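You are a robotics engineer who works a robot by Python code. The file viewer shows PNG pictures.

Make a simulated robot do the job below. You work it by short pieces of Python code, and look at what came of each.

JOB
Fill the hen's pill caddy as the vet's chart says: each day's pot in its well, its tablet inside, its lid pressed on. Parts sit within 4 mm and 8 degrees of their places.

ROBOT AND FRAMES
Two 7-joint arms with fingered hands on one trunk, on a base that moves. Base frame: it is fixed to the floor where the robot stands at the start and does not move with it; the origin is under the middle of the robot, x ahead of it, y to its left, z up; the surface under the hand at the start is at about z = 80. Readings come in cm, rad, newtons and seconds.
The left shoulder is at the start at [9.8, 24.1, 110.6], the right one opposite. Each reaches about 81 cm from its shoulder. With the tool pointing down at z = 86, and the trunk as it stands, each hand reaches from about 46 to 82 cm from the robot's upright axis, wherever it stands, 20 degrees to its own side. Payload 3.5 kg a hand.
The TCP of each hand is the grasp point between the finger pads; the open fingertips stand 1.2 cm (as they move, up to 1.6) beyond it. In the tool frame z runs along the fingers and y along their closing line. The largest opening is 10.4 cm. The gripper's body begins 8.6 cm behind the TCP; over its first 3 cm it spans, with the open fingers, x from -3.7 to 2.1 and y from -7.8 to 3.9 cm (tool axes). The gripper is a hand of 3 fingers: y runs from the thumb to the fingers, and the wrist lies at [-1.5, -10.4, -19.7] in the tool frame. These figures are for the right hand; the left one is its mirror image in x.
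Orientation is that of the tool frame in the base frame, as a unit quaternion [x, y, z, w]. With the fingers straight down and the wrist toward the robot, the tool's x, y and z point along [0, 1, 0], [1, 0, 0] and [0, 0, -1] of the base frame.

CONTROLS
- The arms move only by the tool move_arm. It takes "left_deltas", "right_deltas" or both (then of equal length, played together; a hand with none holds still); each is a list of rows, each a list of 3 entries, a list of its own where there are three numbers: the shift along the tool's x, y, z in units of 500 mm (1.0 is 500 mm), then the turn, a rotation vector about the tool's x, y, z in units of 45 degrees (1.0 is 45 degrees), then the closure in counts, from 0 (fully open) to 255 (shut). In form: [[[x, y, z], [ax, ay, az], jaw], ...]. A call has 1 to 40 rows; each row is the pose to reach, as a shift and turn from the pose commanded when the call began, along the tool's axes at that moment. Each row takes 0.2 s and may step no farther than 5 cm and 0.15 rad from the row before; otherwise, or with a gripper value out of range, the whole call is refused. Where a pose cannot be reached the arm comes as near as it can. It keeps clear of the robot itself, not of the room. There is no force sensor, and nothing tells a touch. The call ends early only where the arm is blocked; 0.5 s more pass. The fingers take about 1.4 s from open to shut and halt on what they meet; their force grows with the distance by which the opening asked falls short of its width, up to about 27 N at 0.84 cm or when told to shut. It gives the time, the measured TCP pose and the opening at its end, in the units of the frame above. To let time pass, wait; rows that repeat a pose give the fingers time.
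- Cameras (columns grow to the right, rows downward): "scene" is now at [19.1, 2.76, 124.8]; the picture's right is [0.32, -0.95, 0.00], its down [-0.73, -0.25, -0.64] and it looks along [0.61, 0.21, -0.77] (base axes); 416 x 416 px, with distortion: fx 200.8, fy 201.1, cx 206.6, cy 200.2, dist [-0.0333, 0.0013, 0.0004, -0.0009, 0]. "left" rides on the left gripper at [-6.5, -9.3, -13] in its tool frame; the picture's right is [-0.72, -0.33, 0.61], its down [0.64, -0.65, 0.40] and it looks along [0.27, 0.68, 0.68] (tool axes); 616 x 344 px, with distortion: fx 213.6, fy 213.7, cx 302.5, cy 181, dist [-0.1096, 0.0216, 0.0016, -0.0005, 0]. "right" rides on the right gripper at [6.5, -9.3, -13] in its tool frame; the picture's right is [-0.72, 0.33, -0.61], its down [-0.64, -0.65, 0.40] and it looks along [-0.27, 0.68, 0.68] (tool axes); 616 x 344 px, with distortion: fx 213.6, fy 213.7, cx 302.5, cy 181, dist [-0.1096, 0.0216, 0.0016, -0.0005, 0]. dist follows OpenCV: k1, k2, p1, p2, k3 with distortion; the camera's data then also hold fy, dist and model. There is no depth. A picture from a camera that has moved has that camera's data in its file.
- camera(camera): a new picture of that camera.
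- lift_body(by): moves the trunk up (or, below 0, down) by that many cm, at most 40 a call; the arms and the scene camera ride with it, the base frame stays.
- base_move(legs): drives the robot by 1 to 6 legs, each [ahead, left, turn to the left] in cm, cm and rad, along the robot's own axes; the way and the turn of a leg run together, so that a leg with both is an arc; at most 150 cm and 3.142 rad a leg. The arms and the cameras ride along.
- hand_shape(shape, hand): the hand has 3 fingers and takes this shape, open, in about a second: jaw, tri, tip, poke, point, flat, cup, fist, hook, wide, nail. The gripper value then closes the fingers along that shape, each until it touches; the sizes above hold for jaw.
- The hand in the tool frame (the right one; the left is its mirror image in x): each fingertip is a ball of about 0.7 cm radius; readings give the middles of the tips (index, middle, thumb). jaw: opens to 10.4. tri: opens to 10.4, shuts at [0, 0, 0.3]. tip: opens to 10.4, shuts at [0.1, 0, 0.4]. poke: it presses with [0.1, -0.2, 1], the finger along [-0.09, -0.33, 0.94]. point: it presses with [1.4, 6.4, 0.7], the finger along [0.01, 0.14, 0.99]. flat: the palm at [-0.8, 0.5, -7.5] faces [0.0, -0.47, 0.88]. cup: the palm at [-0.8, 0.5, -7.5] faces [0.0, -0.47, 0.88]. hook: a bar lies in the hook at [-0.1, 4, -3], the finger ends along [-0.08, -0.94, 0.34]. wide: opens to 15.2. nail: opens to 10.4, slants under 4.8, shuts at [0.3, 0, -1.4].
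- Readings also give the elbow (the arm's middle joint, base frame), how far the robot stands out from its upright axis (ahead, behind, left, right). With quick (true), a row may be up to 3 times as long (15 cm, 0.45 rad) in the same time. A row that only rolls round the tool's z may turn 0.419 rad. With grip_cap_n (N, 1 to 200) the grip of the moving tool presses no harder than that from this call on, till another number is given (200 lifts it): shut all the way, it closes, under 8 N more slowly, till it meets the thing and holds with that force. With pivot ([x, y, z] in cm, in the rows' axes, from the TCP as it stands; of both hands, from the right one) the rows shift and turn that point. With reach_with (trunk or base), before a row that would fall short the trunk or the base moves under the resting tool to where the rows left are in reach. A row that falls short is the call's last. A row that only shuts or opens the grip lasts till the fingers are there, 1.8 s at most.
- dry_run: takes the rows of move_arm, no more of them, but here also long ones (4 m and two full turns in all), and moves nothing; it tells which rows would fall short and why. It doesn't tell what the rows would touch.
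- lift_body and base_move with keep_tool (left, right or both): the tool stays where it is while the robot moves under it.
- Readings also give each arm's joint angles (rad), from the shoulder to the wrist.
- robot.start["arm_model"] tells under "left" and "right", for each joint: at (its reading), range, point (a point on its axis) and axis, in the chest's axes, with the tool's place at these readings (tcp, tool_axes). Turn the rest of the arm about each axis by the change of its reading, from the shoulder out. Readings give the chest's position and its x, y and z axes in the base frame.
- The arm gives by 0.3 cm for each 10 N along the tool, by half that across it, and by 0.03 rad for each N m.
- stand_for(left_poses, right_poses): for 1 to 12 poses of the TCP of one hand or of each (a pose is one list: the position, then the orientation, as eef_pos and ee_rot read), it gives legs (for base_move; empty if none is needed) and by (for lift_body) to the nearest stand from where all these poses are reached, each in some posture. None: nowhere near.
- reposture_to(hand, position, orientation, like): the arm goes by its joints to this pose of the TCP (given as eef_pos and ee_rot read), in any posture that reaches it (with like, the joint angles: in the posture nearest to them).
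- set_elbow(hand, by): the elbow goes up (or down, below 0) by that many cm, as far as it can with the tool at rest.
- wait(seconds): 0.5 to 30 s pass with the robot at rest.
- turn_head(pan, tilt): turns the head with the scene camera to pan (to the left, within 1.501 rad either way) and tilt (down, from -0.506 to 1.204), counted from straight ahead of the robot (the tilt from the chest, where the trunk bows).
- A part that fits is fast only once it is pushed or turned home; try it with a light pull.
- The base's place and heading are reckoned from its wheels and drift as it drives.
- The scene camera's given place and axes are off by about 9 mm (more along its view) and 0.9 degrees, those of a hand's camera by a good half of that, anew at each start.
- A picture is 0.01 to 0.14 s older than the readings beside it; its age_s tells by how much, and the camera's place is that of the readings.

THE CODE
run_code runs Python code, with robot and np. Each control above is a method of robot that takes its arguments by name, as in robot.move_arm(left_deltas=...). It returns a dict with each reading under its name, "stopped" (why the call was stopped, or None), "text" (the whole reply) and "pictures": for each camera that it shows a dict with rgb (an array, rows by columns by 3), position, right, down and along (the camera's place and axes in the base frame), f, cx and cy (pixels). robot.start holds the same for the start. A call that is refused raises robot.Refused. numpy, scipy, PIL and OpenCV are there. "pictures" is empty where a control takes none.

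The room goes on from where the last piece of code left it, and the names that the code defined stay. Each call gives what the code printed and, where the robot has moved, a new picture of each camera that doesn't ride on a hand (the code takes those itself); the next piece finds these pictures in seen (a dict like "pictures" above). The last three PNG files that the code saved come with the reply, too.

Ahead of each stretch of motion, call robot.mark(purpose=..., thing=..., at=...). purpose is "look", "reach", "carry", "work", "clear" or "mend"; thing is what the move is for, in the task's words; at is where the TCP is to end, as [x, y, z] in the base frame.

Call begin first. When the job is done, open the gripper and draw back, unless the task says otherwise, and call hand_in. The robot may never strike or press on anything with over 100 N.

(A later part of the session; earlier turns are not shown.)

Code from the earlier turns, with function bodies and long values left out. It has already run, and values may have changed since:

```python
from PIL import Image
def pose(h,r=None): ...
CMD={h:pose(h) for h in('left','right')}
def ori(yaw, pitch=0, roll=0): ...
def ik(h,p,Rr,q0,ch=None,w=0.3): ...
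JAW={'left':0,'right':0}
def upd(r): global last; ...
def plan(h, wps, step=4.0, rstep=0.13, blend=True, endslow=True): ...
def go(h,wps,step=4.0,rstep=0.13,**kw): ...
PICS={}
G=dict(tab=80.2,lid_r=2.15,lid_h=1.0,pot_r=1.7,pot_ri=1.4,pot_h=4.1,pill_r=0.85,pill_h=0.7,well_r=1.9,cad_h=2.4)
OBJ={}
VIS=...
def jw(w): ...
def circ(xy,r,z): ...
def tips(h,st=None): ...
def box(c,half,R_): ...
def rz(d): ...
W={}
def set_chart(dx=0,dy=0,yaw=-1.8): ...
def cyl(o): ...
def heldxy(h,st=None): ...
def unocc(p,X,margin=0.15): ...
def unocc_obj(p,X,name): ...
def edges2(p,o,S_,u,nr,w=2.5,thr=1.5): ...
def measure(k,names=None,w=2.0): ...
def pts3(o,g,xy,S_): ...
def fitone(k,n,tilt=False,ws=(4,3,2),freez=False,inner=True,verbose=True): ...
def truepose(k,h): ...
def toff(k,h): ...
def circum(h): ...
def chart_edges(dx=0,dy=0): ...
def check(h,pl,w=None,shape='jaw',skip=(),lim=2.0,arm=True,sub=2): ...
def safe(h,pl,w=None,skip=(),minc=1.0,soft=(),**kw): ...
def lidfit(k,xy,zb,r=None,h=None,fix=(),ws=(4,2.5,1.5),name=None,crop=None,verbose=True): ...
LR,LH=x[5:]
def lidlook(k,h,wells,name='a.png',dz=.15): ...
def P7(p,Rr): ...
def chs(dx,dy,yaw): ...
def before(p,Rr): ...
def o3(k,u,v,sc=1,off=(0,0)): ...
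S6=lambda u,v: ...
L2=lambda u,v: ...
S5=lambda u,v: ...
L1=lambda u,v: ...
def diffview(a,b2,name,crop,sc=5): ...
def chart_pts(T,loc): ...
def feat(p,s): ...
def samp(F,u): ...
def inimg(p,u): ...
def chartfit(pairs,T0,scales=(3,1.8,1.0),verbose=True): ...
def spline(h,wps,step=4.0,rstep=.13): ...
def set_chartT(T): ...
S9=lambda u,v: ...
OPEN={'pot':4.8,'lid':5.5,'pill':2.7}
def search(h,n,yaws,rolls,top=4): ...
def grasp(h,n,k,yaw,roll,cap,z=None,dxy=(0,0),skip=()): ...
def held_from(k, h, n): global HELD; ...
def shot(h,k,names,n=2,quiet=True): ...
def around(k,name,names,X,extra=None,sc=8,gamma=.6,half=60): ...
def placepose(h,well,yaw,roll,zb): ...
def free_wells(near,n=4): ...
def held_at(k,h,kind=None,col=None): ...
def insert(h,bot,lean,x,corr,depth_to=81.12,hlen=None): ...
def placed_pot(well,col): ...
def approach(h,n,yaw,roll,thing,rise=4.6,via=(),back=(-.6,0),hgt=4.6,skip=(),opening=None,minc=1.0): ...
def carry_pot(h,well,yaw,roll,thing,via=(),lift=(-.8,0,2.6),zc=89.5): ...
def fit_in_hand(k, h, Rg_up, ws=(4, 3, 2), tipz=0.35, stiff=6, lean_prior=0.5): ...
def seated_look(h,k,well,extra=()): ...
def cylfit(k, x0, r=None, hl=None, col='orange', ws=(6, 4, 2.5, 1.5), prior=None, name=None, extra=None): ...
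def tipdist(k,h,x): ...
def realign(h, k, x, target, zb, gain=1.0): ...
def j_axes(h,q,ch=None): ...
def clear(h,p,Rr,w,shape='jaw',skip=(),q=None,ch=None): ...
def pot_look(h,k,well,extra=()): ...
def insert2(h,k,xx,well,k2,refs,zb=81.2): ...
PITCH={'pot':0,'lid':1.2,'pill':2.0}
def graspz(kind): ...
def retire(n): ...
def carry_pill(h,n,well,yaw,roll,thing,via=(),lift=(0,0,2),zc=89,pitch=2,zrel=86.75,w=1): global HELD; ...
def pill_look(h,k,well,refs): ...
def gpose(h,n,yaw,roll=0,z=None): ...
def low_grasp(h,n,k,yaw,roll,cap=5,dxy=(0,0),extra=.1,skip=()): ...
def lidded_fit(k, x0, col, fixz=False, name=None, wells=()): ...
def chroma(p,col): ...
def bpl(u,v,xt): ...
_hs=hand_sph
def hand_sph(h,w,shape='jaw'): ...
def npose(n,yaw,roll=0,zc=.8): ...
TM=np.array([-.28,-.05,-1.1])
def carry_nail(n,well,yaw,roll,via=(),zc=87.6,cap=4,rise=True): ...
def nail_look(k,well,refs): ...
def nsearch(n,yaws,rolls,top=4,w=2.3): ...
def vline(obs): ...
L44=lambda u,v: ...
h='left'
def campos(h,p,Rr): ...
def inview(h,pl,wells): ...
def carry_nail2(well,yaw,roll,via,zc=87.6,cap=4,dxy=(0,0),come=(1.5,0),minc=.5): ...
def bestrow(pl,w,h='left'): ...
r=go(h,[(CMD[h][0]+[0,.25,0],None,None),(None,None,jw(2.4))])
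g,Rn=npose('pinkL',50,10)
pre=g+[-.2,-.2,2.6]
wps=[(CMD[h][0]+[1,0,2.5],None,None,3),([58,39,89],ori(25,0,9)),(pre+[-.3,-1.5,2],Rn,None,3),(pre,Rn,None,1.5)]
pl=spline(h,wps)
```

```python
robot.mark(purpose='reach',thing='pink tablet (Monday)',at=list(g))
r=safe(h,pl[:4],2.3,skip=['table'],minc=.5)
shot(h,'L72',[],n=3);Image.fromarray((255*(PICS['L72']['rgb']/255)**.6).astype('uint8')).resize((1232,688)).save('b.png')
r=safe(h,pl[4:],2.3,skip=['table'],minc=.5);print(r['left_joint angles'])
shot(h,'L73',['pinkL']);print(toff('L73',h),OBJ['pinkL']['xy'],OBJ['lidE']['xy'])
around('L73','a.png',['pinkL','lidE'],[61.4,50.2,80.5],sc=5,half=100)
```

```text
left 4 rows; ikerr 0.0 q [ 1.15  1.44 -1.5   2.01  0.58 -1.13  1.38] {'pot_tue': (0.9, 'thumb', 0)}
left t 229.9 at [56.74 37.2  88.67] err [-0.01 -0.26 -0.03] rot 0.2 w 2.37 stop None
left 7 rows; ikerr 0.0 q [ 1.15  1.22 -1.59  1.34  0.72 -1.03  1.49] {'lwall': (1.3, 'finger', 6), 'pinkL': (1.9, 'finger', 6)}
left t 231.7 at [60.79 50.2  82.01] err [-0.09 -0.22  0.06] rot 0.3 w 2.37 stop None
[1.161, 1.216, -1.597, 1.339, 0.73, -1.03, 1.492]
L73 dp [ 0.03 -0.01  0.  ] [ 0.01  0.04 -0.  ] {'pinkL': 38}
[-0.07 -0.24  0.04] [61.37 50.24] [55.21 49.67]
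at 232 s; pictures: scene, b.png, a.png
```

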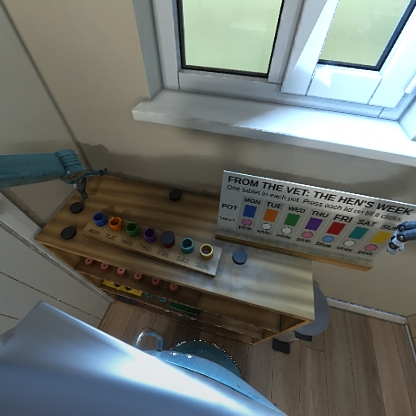

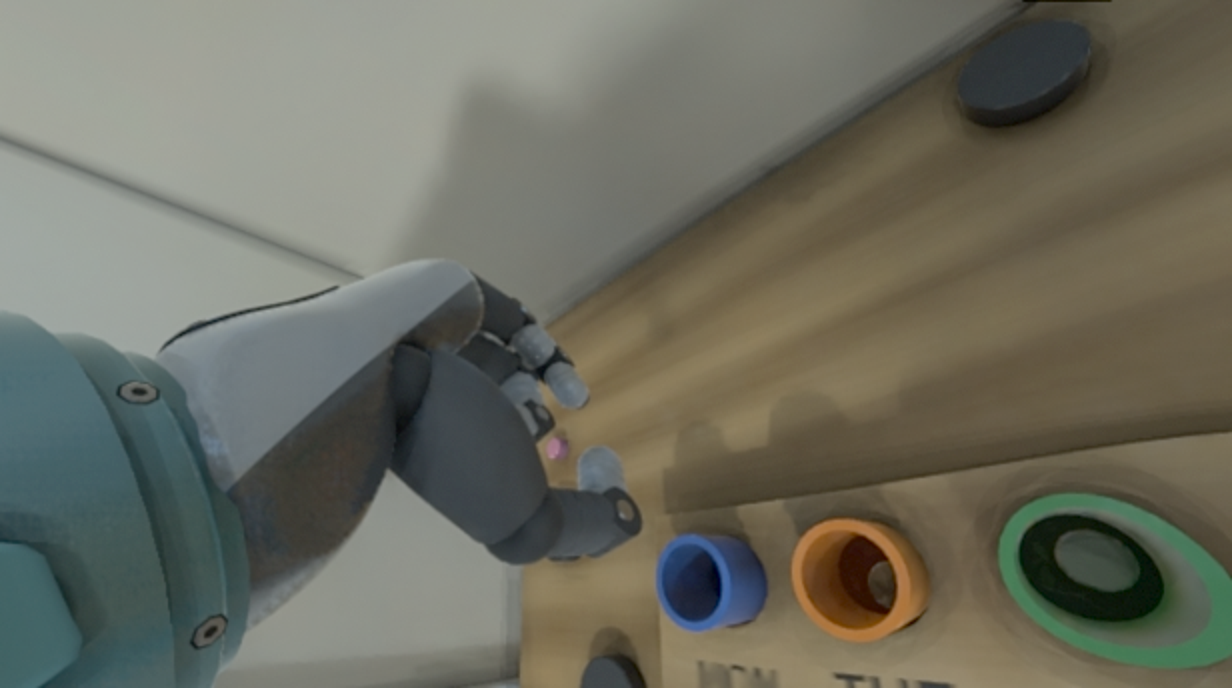

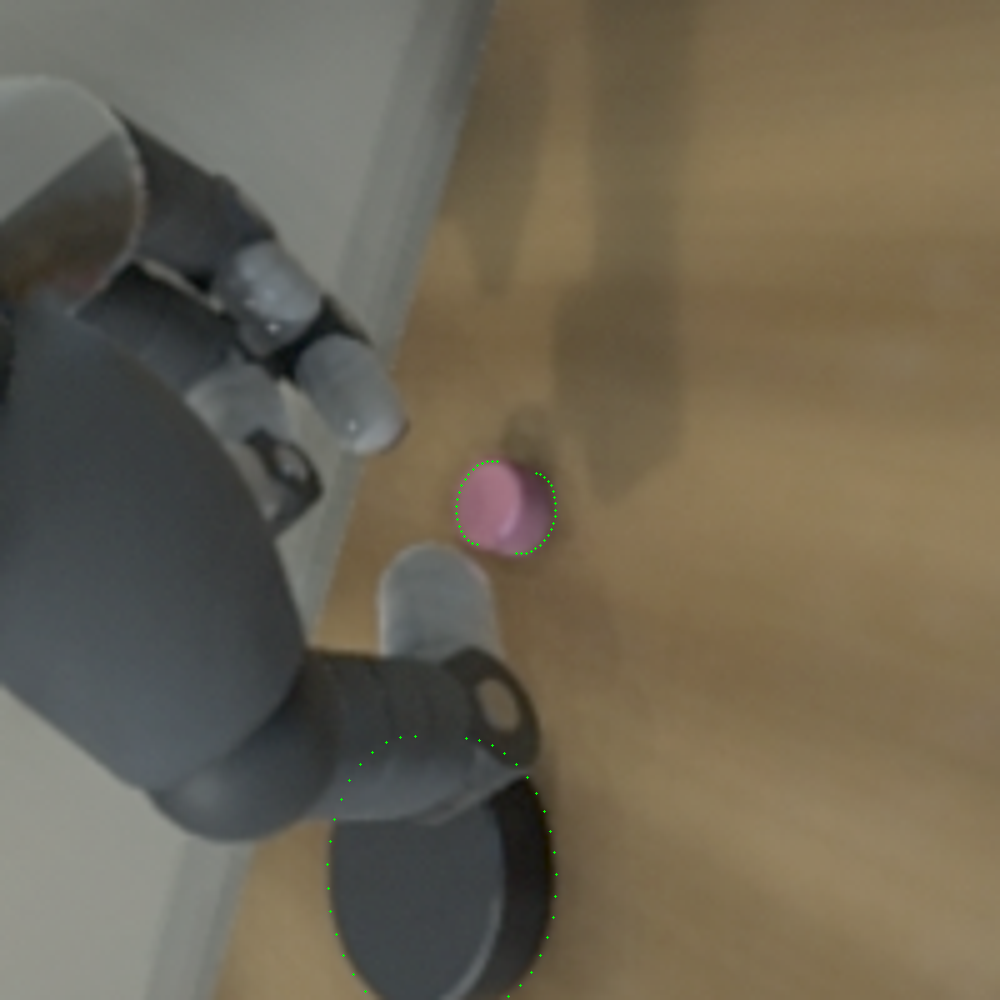

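```python
g,Rn=npose('pinkL',50,10);p=g-toff('L73',h)*[1,1,0]+[0,-.03,-.08]
pl=plan(h,[(p+[0,0,1.2],Rn,None,1.5),(p,Rn,None,.8)])
r=safe(h,pl,2.3,skip=['table','pinkL'],minc=.3)
T=tips(h);print(T,T[[0,2]].mean(0),r['left_fingertips'])
shot(h,'L74',['lidE']);print(toff('L74',h))
around('L74','a.png',['pinkL'],[61.4,50.2,80.5],sc=7,half=70)
```

```text
left 4 rows; ikerr 0.0 q [ 1.12  1.15 -1.61  1.22  0.72 -0.95  1.51] {'lwall': (0.8, 'finger', 1), 'lidE': (1.2, 'thumb', 3)}
left t 232.7 at [61.06 50.71 79.45] err [-0.08 -0.12  0.18] rot 0.2 w 2.42 stop None
[[62.61 51.88 80.81]
 [60.75 50.45 84.37]
 [60.17 48.83 80.88]] [61.39 50.35 80.84] [[-0.2, 1.89, -1.42], [0.92, -0.42, -4.83], [-0.27, -2.02, -1.49]]
L74 dp [ 0.05  0.06 -0.01] [-0.09  0.09 -0.06] {'lidE': 24}
[-0.15 -0.19  0.11]
at 233 s; pictures: scene, a.png
```

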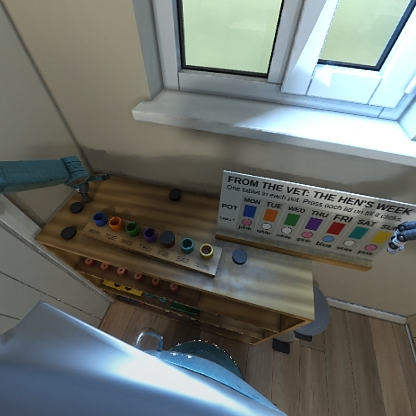

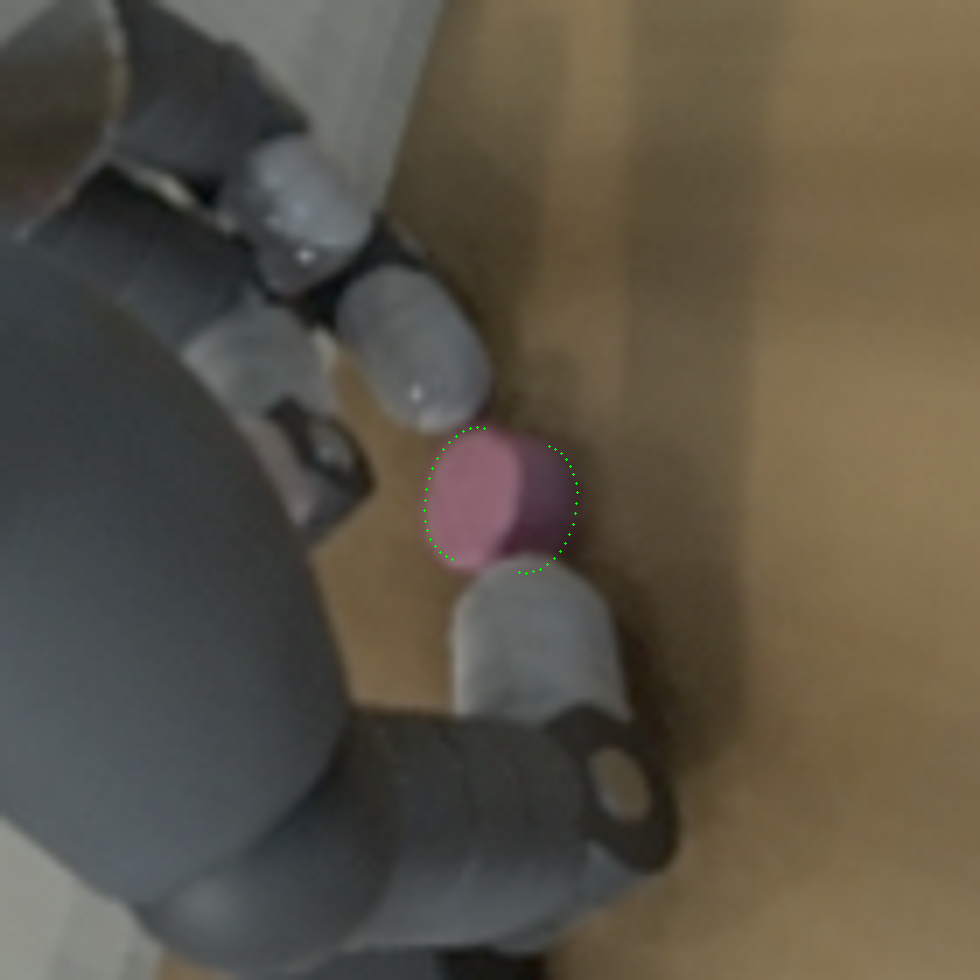

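```python
r=go(h,[(None,None,255)],grip_cap_n=5);print(r['left_fingertips'])
robot.mark(purpose='carry',thing='pink tablet (Monday)',at=[50.8,36.5,85.0])
r=go(h,[(CMD[h][0]+[0,0,2.4],None,None,.85)]);print(r['left_fingertips'])
shot(h,'L75',['lidE'])
around('L75','a.png',['lidE'],tips(h)[[0,2]].mean(0),sc=7,half=70)
retire('pinkL')
for yaw,roll in [(40,10),(30,10),(20,10),(10,10)]:
    Rr=ori(yaw,0,roll);tg=np.r_[OBJ['pot_mon']['xy'],86.2]-Rr.apply(TM);q,e=ik(h,tg,Rr,np.array([1.15,1.11,-1.83,2.36,0.08,-1.36,1.14]))
    print(yaw,q,e,{k:v for k,v in clear(h,tg,Rr,2.4,q=q).items() if v[0]<3})
```

```text
left t 233.8 at [61.16 50.6  79.22] err [ 0.02 -0.23 -0.05] rot 0.2 w 1.36 stop None
[[-0.3, 1.18, -1.42], [0.94, -0.32, -4.87], [-0.16, -1.49, -1.69]]
left t 234.8 at [60.99 50.63 81.61] err [-0.15 -0.2  -0.06] rot 0.2 w 1.08 stop None
[[-0.35, 1.19, -1.4], [0.93, -0.26, -5.59], [-0.31, -1.39, -1.53]]
L75 dp [0.01 0.01 0.06] [ 0.05  0.04 -0.03] {'lidE': 31}
40 [ 1.17  1.38 -1.69  2.12  0.49 -1.39  1.81] 0.002186508495987246 {'pot_tue': (2.2, 'thumb'), 'pot_mon': (0.5, 'thumb')}
30 [ 1.18  1.44 -1.73  2.14  0.42 -1.26  1.69] 0.0019558899558931196 {'pot_tue': (2.8, 'thumb'), 'pot_mon': (0.5, 'thumb')}
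20 [ 1.19  1.49 -1.76  2.15  0.37 -1.11  1.57] 0.0025486900592816587 {'pot_mon': (0.5, 'thumb')}
10 [ 1.19  1.54 -1.78  2.14  0.33 -0.95  1.43] 0.003679016248696829 {'pot_mon': (0.5, 'thumb')}
at 235 s; pictures: scene, a.png
```

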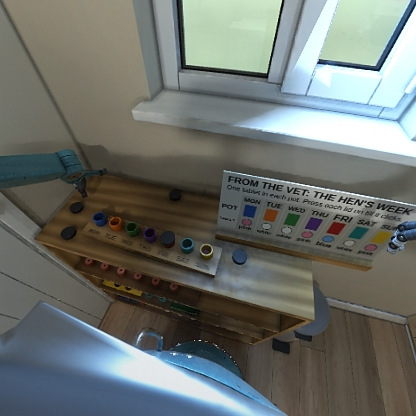

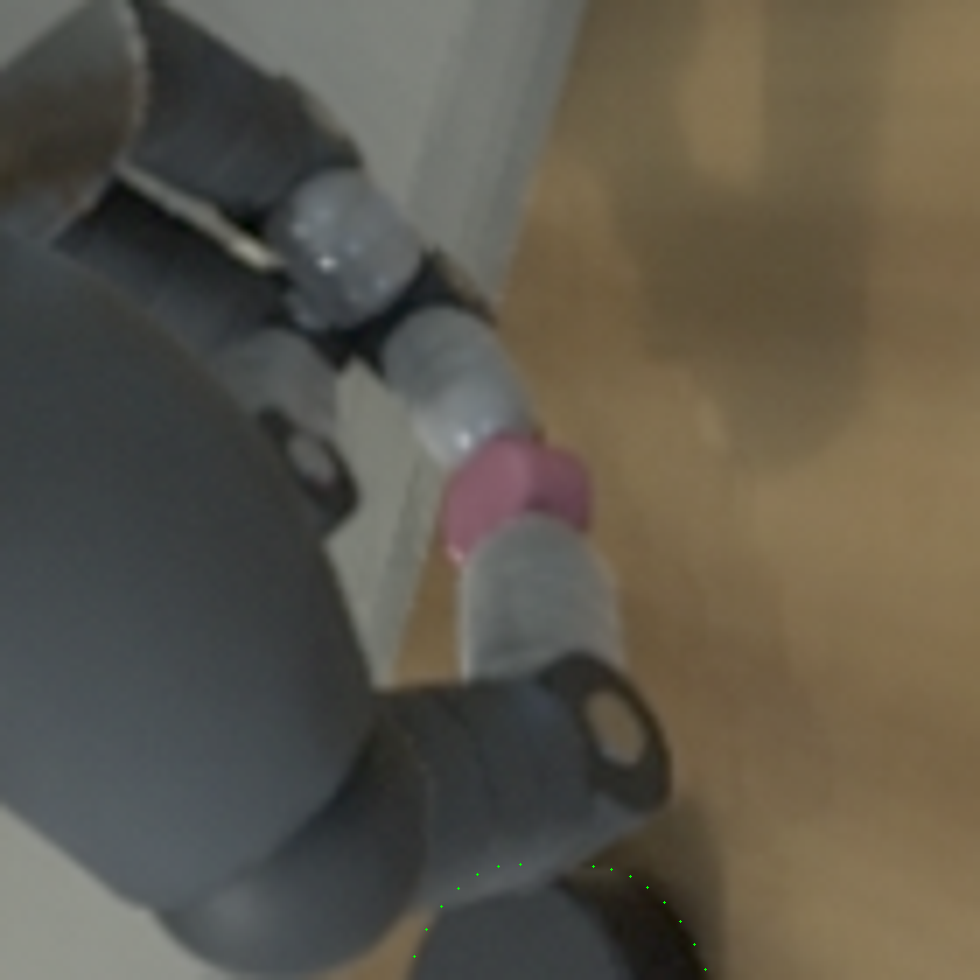

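```python
r=carry_nail2('mon',20,10,[([60,48.5,85.5],None,None,3),([55.5,41.5,88],ori(30,0,10))],come=(1.2,1.2),dxy=(0,.25))
d=nail_look('L76','mon',['pot_mon','pot_tue','pot_wed'])
```

```text
left 10 rows; ikerr 0.0 q [ 1.09  1.5  -1.66  2.15  0.36 -1.1   1.56] {'pot_mon': (0.4, 'finger', 9), 'lwall': (1.2, 'palm', 0)}
left t 237.1 at [50.68 36.59 85.05] err [-0.08 -0.14  0.04] rot 0.5 w 1.08 stop None
[[-0.35, 1.19, -1.4], [0.92, -0.25, -5.63], [-0.31, -1.39, -1.53]] [1.044, 1.496, -1.609, 2.152, 0.372, -1.117, 1.555]
L76 dp [0.02 0.06 0.03] [-0.09  0.02  0.07] {'pot_mon': 22, 'pot_tue': 52, 'pot_wed': 52}
tablet [50.79 36.13 86.02] pot [50.98 36.08] corr [ 0.19 -0.06] w 1.08
at 237 s; pictures: scene, a.png
```

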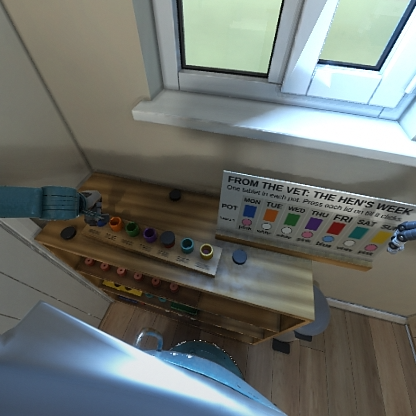

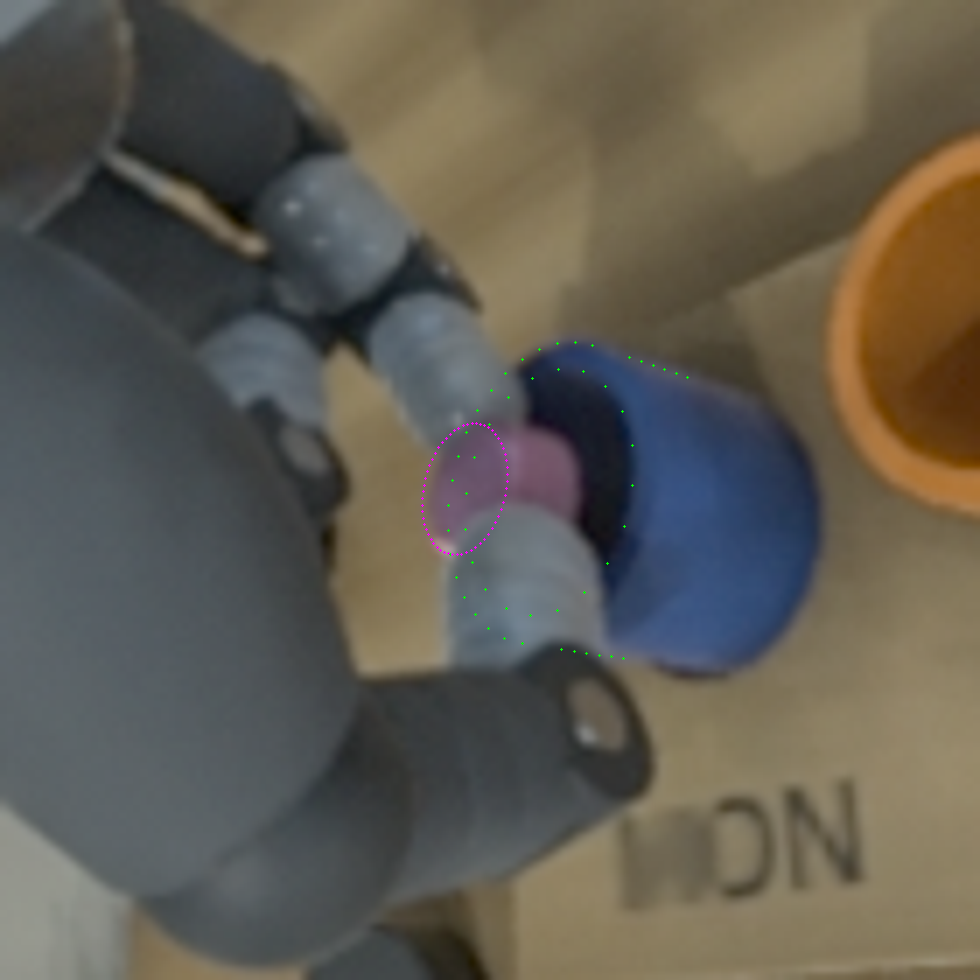

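```python
robot.mark(purpose='clear',thing='pink tablet (Monday)',at=list(CMD[h][0]))
r=go(h,[(None,None,jw(2.4))]);print(r['left_fingertips'])
shot(h,'L77',['pot_mon','pot_tue','pot_wed'])
around('L77','a.png',[],[50.98,36.08,85],sc=7,half=70)
print(OPEN,PITCH,graspz('lid'),G)
search('left','lidE',range(-40,80,10),[0,5])
search('left','lidF',range(-40,80,10),[0,5])
search('left','lidG',range(-100,-40,4),[0,4,7,10])
search('left','lidA',range(-110,0,10),[0,5])
```

```text
left t 238.6 at [50.67 36.62 85.09] err [-0.09 -0.11  0.08] rot 0.5 w 2.45 stop None
[[-0.16, 1.93, -1.31], [0.96, -0.33, -4.79], [-0.13, -1.95, -1.47]]
L77 dp [0.02 0.04 0.02] [-0.08 -0.01  0.08] {'pot_mon': 30, 'pot_tue': 52, 'pot_wed': 51}
{'pot': 4.8, 'lid': 5.5, 'pill': 2.7} {'pot': 0, 'lid': 1.2, 'pill': 2.0} 81.06764909278718 {'tab': np.float64(79.93764909278718), 'lid_r': np.float64(2.160696350853047), 'lid_h': np.float64(1.2060223141367934), 'pot_r': np.float64(1.7815935533954916), 'pot_ri': np.float64(1.4543266811103983), 'pot_h': np.float64(4.149284497824902), 'pill_r': np.float64(0.7347052202898584), 'pill_h': np.float64(0.9907913136487072), 'well_r': np.float64(1.8568984047448989), 'cad_h': np.float64(2.5168740421944755)}
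   lidE roll 0 [(2.1, 10, 'lwall', 'palm'), (1.9, 20, 'lwall', 'palm'), (1.8, 30, 'lwall', 'palm'), (1.7, 40, 'lwall', 'palm')]
   lidE roll 5 [(2.9, 10, 'lwall', 'palm'), (2.6, 20, 'lwall', 'palm'), (2.4, 30, 'lwall', 'palm'), (2.4, 0, 'lwall', 'flange')]
   lidF roll 0 [(4.1, 20, 'lidE', 'finger'), (4.0, 30, 'lidE', 'finger'), (3.8, 40, 'caddy', 'thumb'), (3.1, 50, 'caddy', 'thumb')]
   lidF roll 5 [(4.4, 10, 'lidE', 'finger'), (4.1, 20, 'lidE', 'finger'), (4.0, 30, 'lidE', 'finger'), (3.6, 40, 'caddy', 'thumb')]
   lidG roll 0 [(0.4, -80, 'wall', 'palm'), (0.3, -76, 'wall', 'palm'), (0.2, -72, 'wall', 'palm'), (0.1, -64, 'wall', 'palm')]
   lidG roll 4 [(1.0, -80, 'wall', 'palm'), (1.0, -84, 'wall', 'flange'), (0.9, -76, 'wall', 'palm'), (0.8, -72, 'wall', 'palm')]
   lidG roll 7 [(1.5, -84, 'wall', 'palm'), (1.4, -80, 'wall', 'palm'), (1.3, -76, 'wall', 'palm'), (1.3, -88, 'wall', 'flange')]
   lidG roll 10 [(2.0, -84, 'wall', 'palm'), (2.0, -88, 'wall', 'flange'), (1.9, -80, 'wall', 'palm'), (1.8, -76, 'wall', 'palm')]
   lidA roll 0 [(1.8, -60, 'caddy', 'thumb'), (1.6, -50, 'foot', 'finger'), (1.4, -70, 'caddy', 'thumb'), (1.2, -80, 'caddy', 'thumb')]
   lidA roll 5 [(1.9, -60, 'caddy', 'thumb'), (1.8, -50, 'foot', 'finger'), (1.5, -70, 'caddy', 'thumb'), (1.2, -80, 'caddy', 'thumb')]
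at 239 s; pictures: scene, a.png
```

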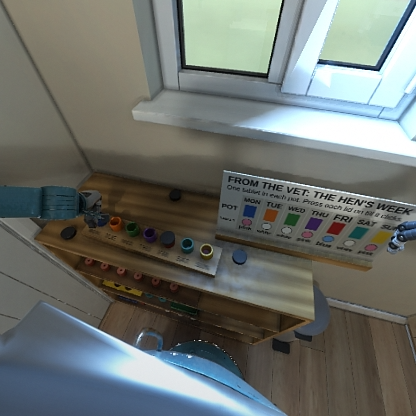

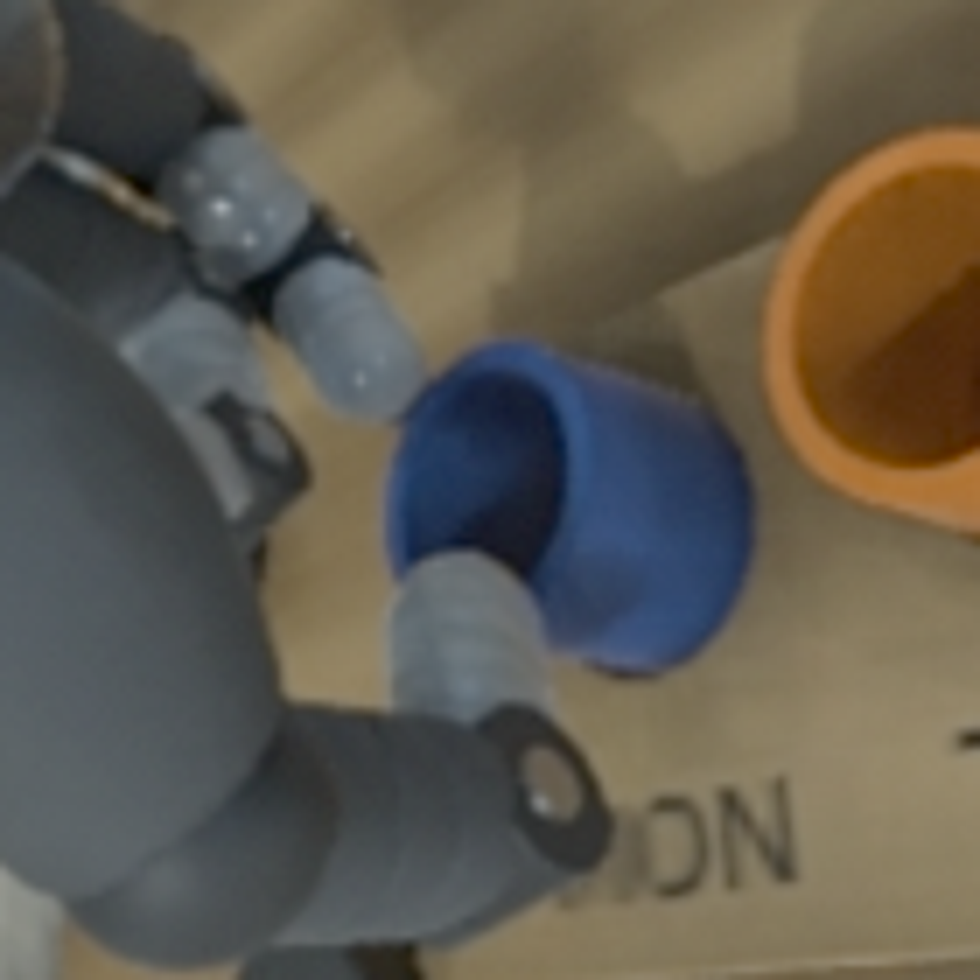

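```python
g,Rg=gpose(h,'lidE',12,0,z=81.25)
robot.mark(purpose='reach',thing='lid (Monday)',at=list(g))
pl=spline(h,[(CMD[h][0]+[.4,.6,2.5],None,None,3),([54.3,46,88],ori(13,1,2))])
r=safe(h,pl,2.3,skip=['table'],minc=.5)
shot(h,'L78',[],n=3);Image.fromarray((255*(PICS['L78']['rgb']/255)**.6).astype('uint8')).resize((1232,688)).save('b.png')
P_,r_,n_=_hs('left',10.4,'jaw');P_=CMD[h][1].apply(P_)+CMD[h][0]
print({k:round(float((f(P_)-r_).min()),1) for k,f in W.items()})
```

```text
left 5 rows; ikerr 0.0 q [ 1.07  1.68 -1.55  1.84  0.73 -0.54  1.09] {'pot_mon': (0.9, 'thumb', 0)}
left t 240.7 at [54.24 45.68 88.06] err [-0.06 -0.32  0.06] rot 0.2 w 2.45 stop None
{'table': 6.7, 'wall': 13.2, 'lwall': 5.8, 'sill': 24.8, 'knob': 8.4, 'caddy': 6.1, 'foot': 40.7, 'board': 37.8}
at 241 s; pictures: scene, b.png
```

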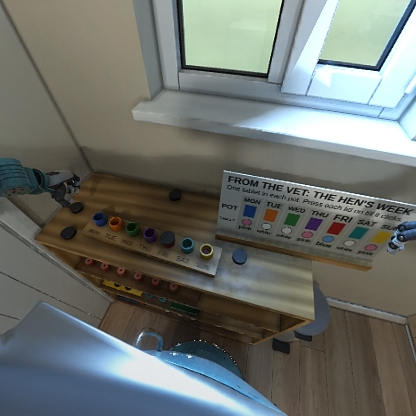

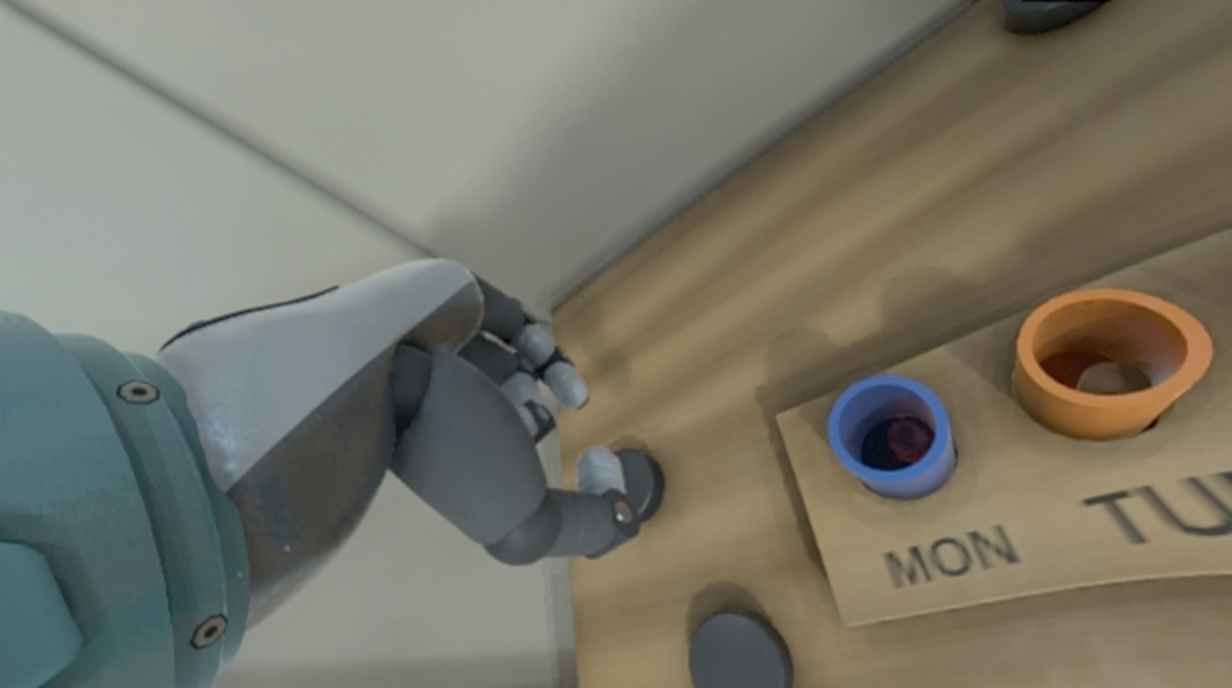

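```python
r=upd(robot.hand_shape(shape='jaw',hand='left'));JAW['left']=0;print(r['left_shape'],r['left_gripper_width'],pose('left')[0],CMD['left'][0])
pre=g+[-.2,-.1,3.2]
pl=spline(h,[(pre+[-.2,-1,1.6],Rg,jw(6.5),2.5),(pre,Rg,jw(5.5),1.5)])
r=safe(h,pl,skip=['table'],minc=.8);print(r['left_joint angles'],r['left_fingertips'])
shot(h,'L79',['lidE','lidF']);print(toff('L79',h),OBJ['lidE']['xy'],OBJ['lidF']['xy'])
around('L79','a.png',['lidE','lidF'],[55.2,49.7,80.5],sc=5,half=100)
```

```text
jaw 9.66 [54.23 45.7  88.05] [54.3 46.  88. ]
left 4 rows; ikerr 0.0 q [ 0.99  1.6  -1.57  1.61  0.84 -0.32  0.97] {'lwall': (1.9, 'j6', 3)}
left t 243.0 at [54.84 49.12 84.43] err [-0.22 -0.24 -0.02] rot 0.1 w 5.8 stop None
[0.983, 1.606, -1.564, 1.628, 0.81, -0.33, 1.002] [[-0.59, 3.6, 0.45], [1.1, 3.57, 0.33], [0.02, -3.58, 0.26]]
L79 dp [0.02 0.06 0.04] [-0.11  0.05  0.03] {'lidE': 29, 'lidF': 18}
[-0.27 -0.2  -0.1 ] [55.22 49.67] [45.37 45.76]
at 243 s; pictures: scene, a.png
```

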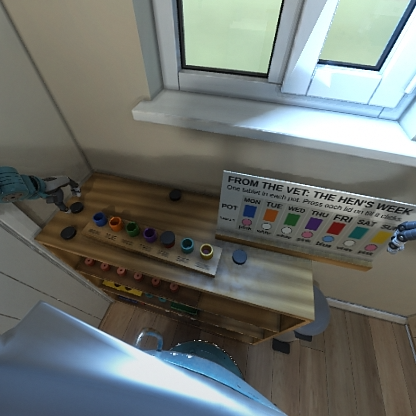

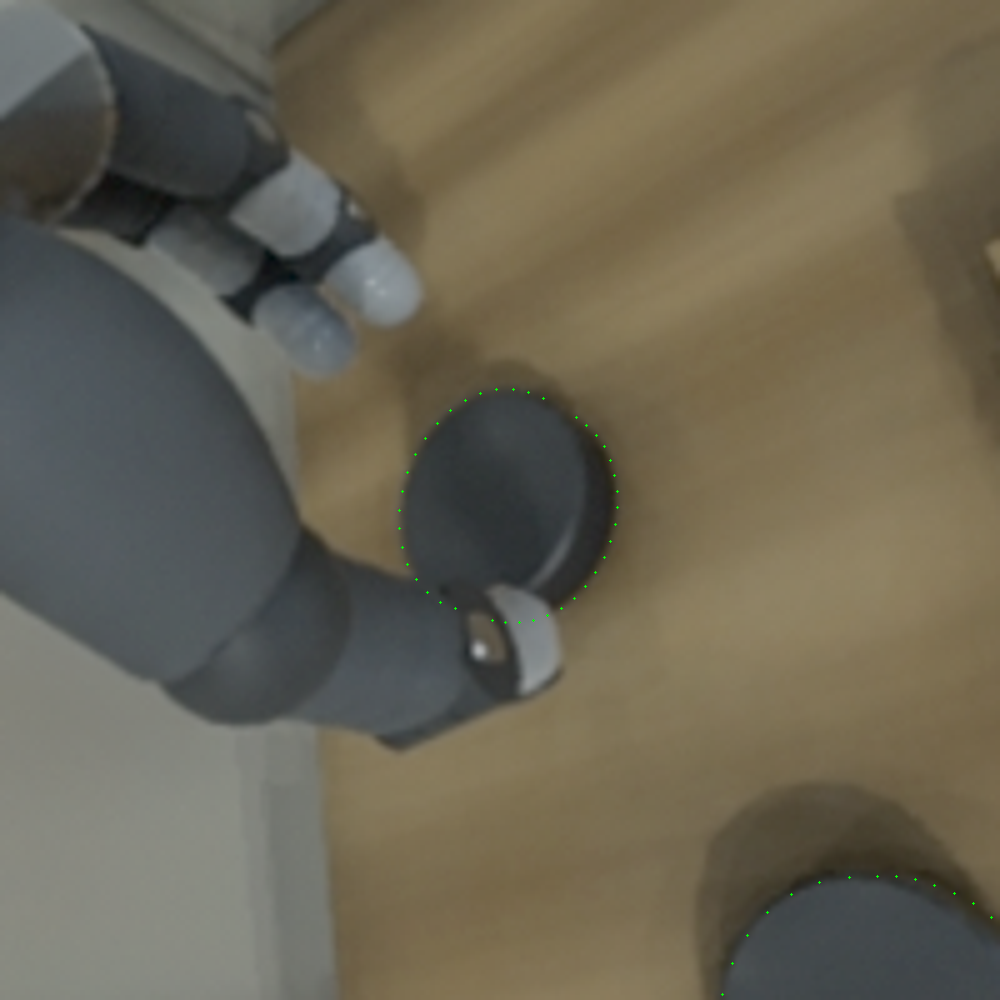

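```python
g,Rg=gpose(h,'lidE',12,0,z=81.2);p=g-toff('L79',h)*[1,1,0]
pl=plan(h,[(p+[0,0,1.5],Rg,None,2),(p,Rg,None,1)])
r=safe(h,pl,skip=['table'],minc=.3)
T=tips(h);print(T,r['left_fingertips'],OBJ['lidE']['xy'])
shot(h,'L80',['lidE']);print(toff('L80',h),OBJ['lidE']['xy'])
P_,Q_=truepose('L80',h);print('lid in tool',Q_.inv().apply(np.r_[OBJ['lidE']['xy'],G['tab']]-P_))
around('L80','a.png',['lidE'],[55.2,49.7,80.5],sc=7,half=70)
```

```text
left 3 rows; ikerr 0.0 q [ 0.94  1.52 -1.59  1.51  0.73 -0.26  1.08] {'lidE': (0.2, 'thumb', 2), 'lwall': (1.6, 'j6', 0)}
left t 244.6 at [55.51 49.49 81.41] err [-0.02 -0.16  0.21] rot 0.2 w 5.46 stop None
[[59.02 49.62 81.12]
 [58.75 51.36 81.07]
 [52.07 48.74 80.99]] [[-0.61, 3.45, 0.36], [1.14, 3.55, 0.42], [-0.01, -3.53, 0.34]] [55.22 49.67]
L80 dp [ 0.03 -0.01  0.01] [ 0.02  0.06 -0.01] {'lidE': 21}
[-0.01 -0.21  0.18] [55.22 49.67]
lid in tool [ 0.28 -0.28  1.44]
at 245 s; pictures: scene, a.png
```

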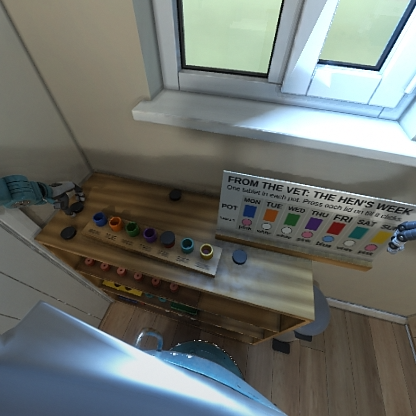

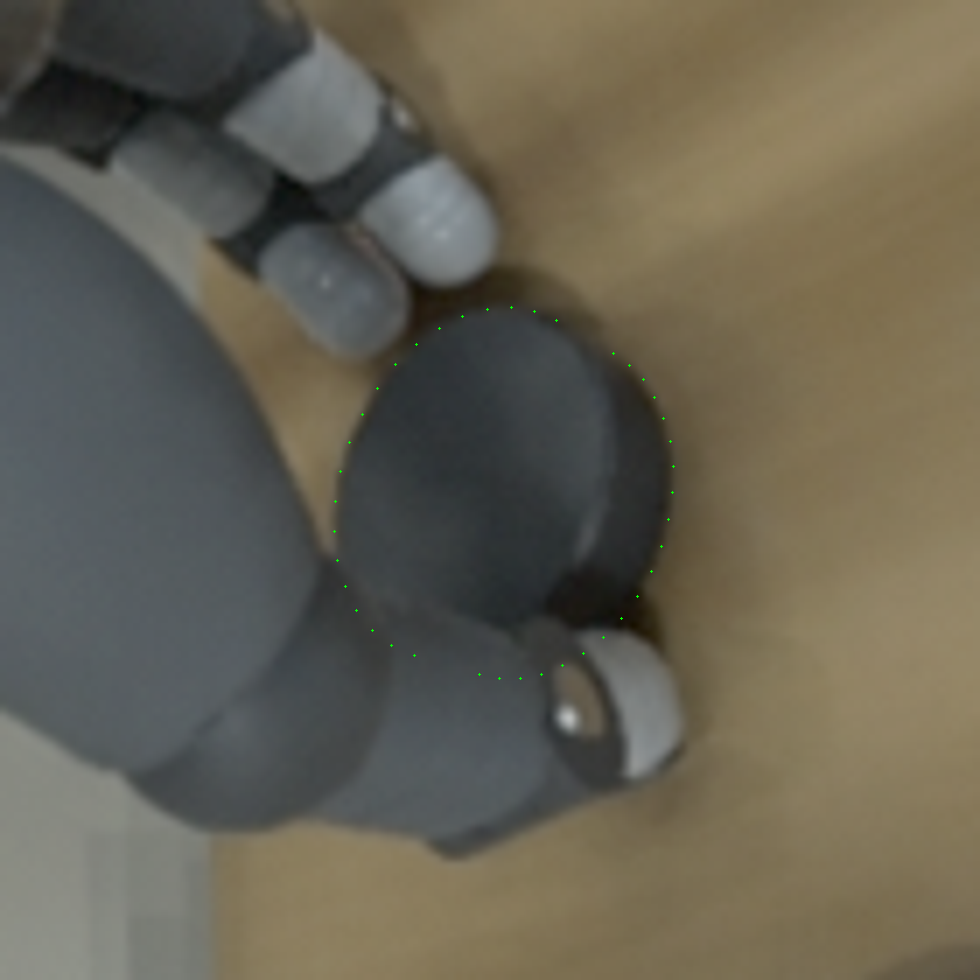

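```python
r=go(h,[(CMD[h][0]+[-.2,-.03,-.22],None,None)]);print(tips(h))
r=go(h,[(None,None,255)],grip_cap_n=6);print(r['left_fingertips'],tips(h))
shot(h,'L81',[]);VIS['L81']=[]
x=lidfit('L81',OBJ['lidE']['xy'],G['tab'],LR,LH,fix=(2,),name='a.png')
P_,Q_=truepose('L81',h);print(P_,Q_.inv().apply(x[:3]-P_))
```

```text
left t 245.3 at [55.28 49.46 81.29] err [-0.05 -0.16  0.31] rot 0.2 w 5.36 stop None
[[58.79 49.59 81.  ]
 [58.52 51.33 80.95]
 [51.98 48.71 80.89]]
left t 246.8 at [55.01 49.31 81.19] err [-0.32 -0.31  0.21] rot 0.2 w 3.59 stop None
[[-0.63, 2.01, 0.4], [1.09, 2.3, 0.31], [0.02, -3.0, 0.29]] [[57.11 49.12 80.83]
 [57.03 50.86 80.92]
 [52.08 48.7  80.84]]
L81 bottom centre [54.8  49.58 79.94] tilt deg [-3.75  2.16] r,h [2.18 1.17] n [20, 19, 20] med 0.23
[55.01 49.31 81.19] [ 0.3  -0.17  1.25]
at 247 s; pictures: scene, a.png
```

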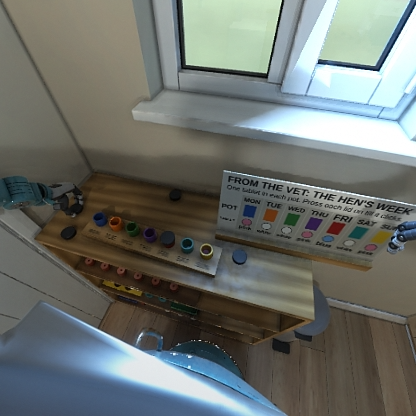

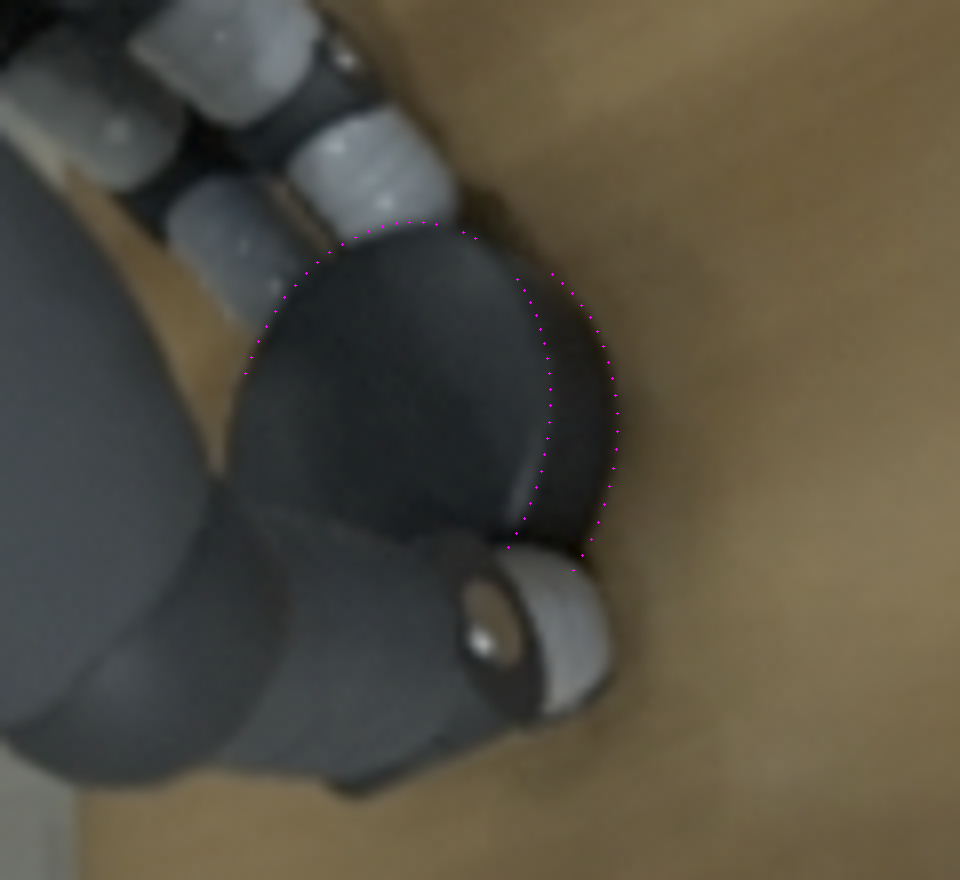

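```python
print(LR,LH)
x=lidfit('L81',OBJ['lidE']['xy'],G['tab'],LR,LH,fix=())
x=lidfit('L81',OBJ['lidE']['xy'],G['tab'],LR,LH,fix=(3,4))
x=lidfit('L81',OBJ['lidE']['xy'],G['tab'],LR,LH,fix=(2,3,4))
x=lidfit('L80',OBJ['lidE']['xy'],G['tab'],LR,LH,fix=())
x=lidfit('L80',OBJ['lidE']['xy'],G['tab'],LR,LH,fix=(2,))
x=lidfit('L79',OBJ['lidE']['xy'],G['tab'],LR,LH,fix=(2,))
x=lidfit('L79',OBJ['lidE']['xy'],G['tab'],LR,LH,fix=())
T=tips(h);E=np.concatenate([circ(t[:2],.7,t[2]) for t in T]+[T])
around('L81','a.png',[],[55.,49.6,80.5],extra=E,sc=8,half=60,gamma=.45)
around('L80','b.png',[],[55.,49.6,80.5],extra=np.concatenate([circ(t[:2],.7,t[2]) for t in tips(h,PICS['L80']['state'])]),sc=8,half=60,gamma=.45)
```

```text
2.179529887553995 1.169125359263517
L81 bottom centre [54.7  49.5  80.08] tilt deg [-2.77  2.01] r,h [2.18 1.17] n [20, 17, 18] med 0.21
L81 bottom centre [54.63 49.48 80.17] tilt deg [-0.07  0.01] r,h [2.18 1.17] n [21, 13, 19] med 0.11
L81 bottom centre [54.8  49.61 79.94] tilt deg [-1.61  0.06] r,h [2.18 1.17] n [21, 15, 20] med 0.13
L80 bottom centre [55.09 49.58 80.14] tilt deg [-0.54  1.53] r,h [2.18 1.17] n [19, 18, 22] med 0.08
L80 bottom centre [55.24 49.69 79.94] tilt deg [-1.85  1.57] r,h [2.18 1.17] n [18, 18, 21] med 0.12
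L79 bottom centre [55.25 49.68 79.94] tilt deg [-0.52  0.61] r,h [2.18 1.17] n [29, 21, 27] med 0.1
L79 bottom centre [55.31 49.75 79.83] tilt deg [-0.95  0.41] r,h [2.18 1.17] n [29, 21, 27] med 0.07
at 247 s; pictures: a.png, b.png
```

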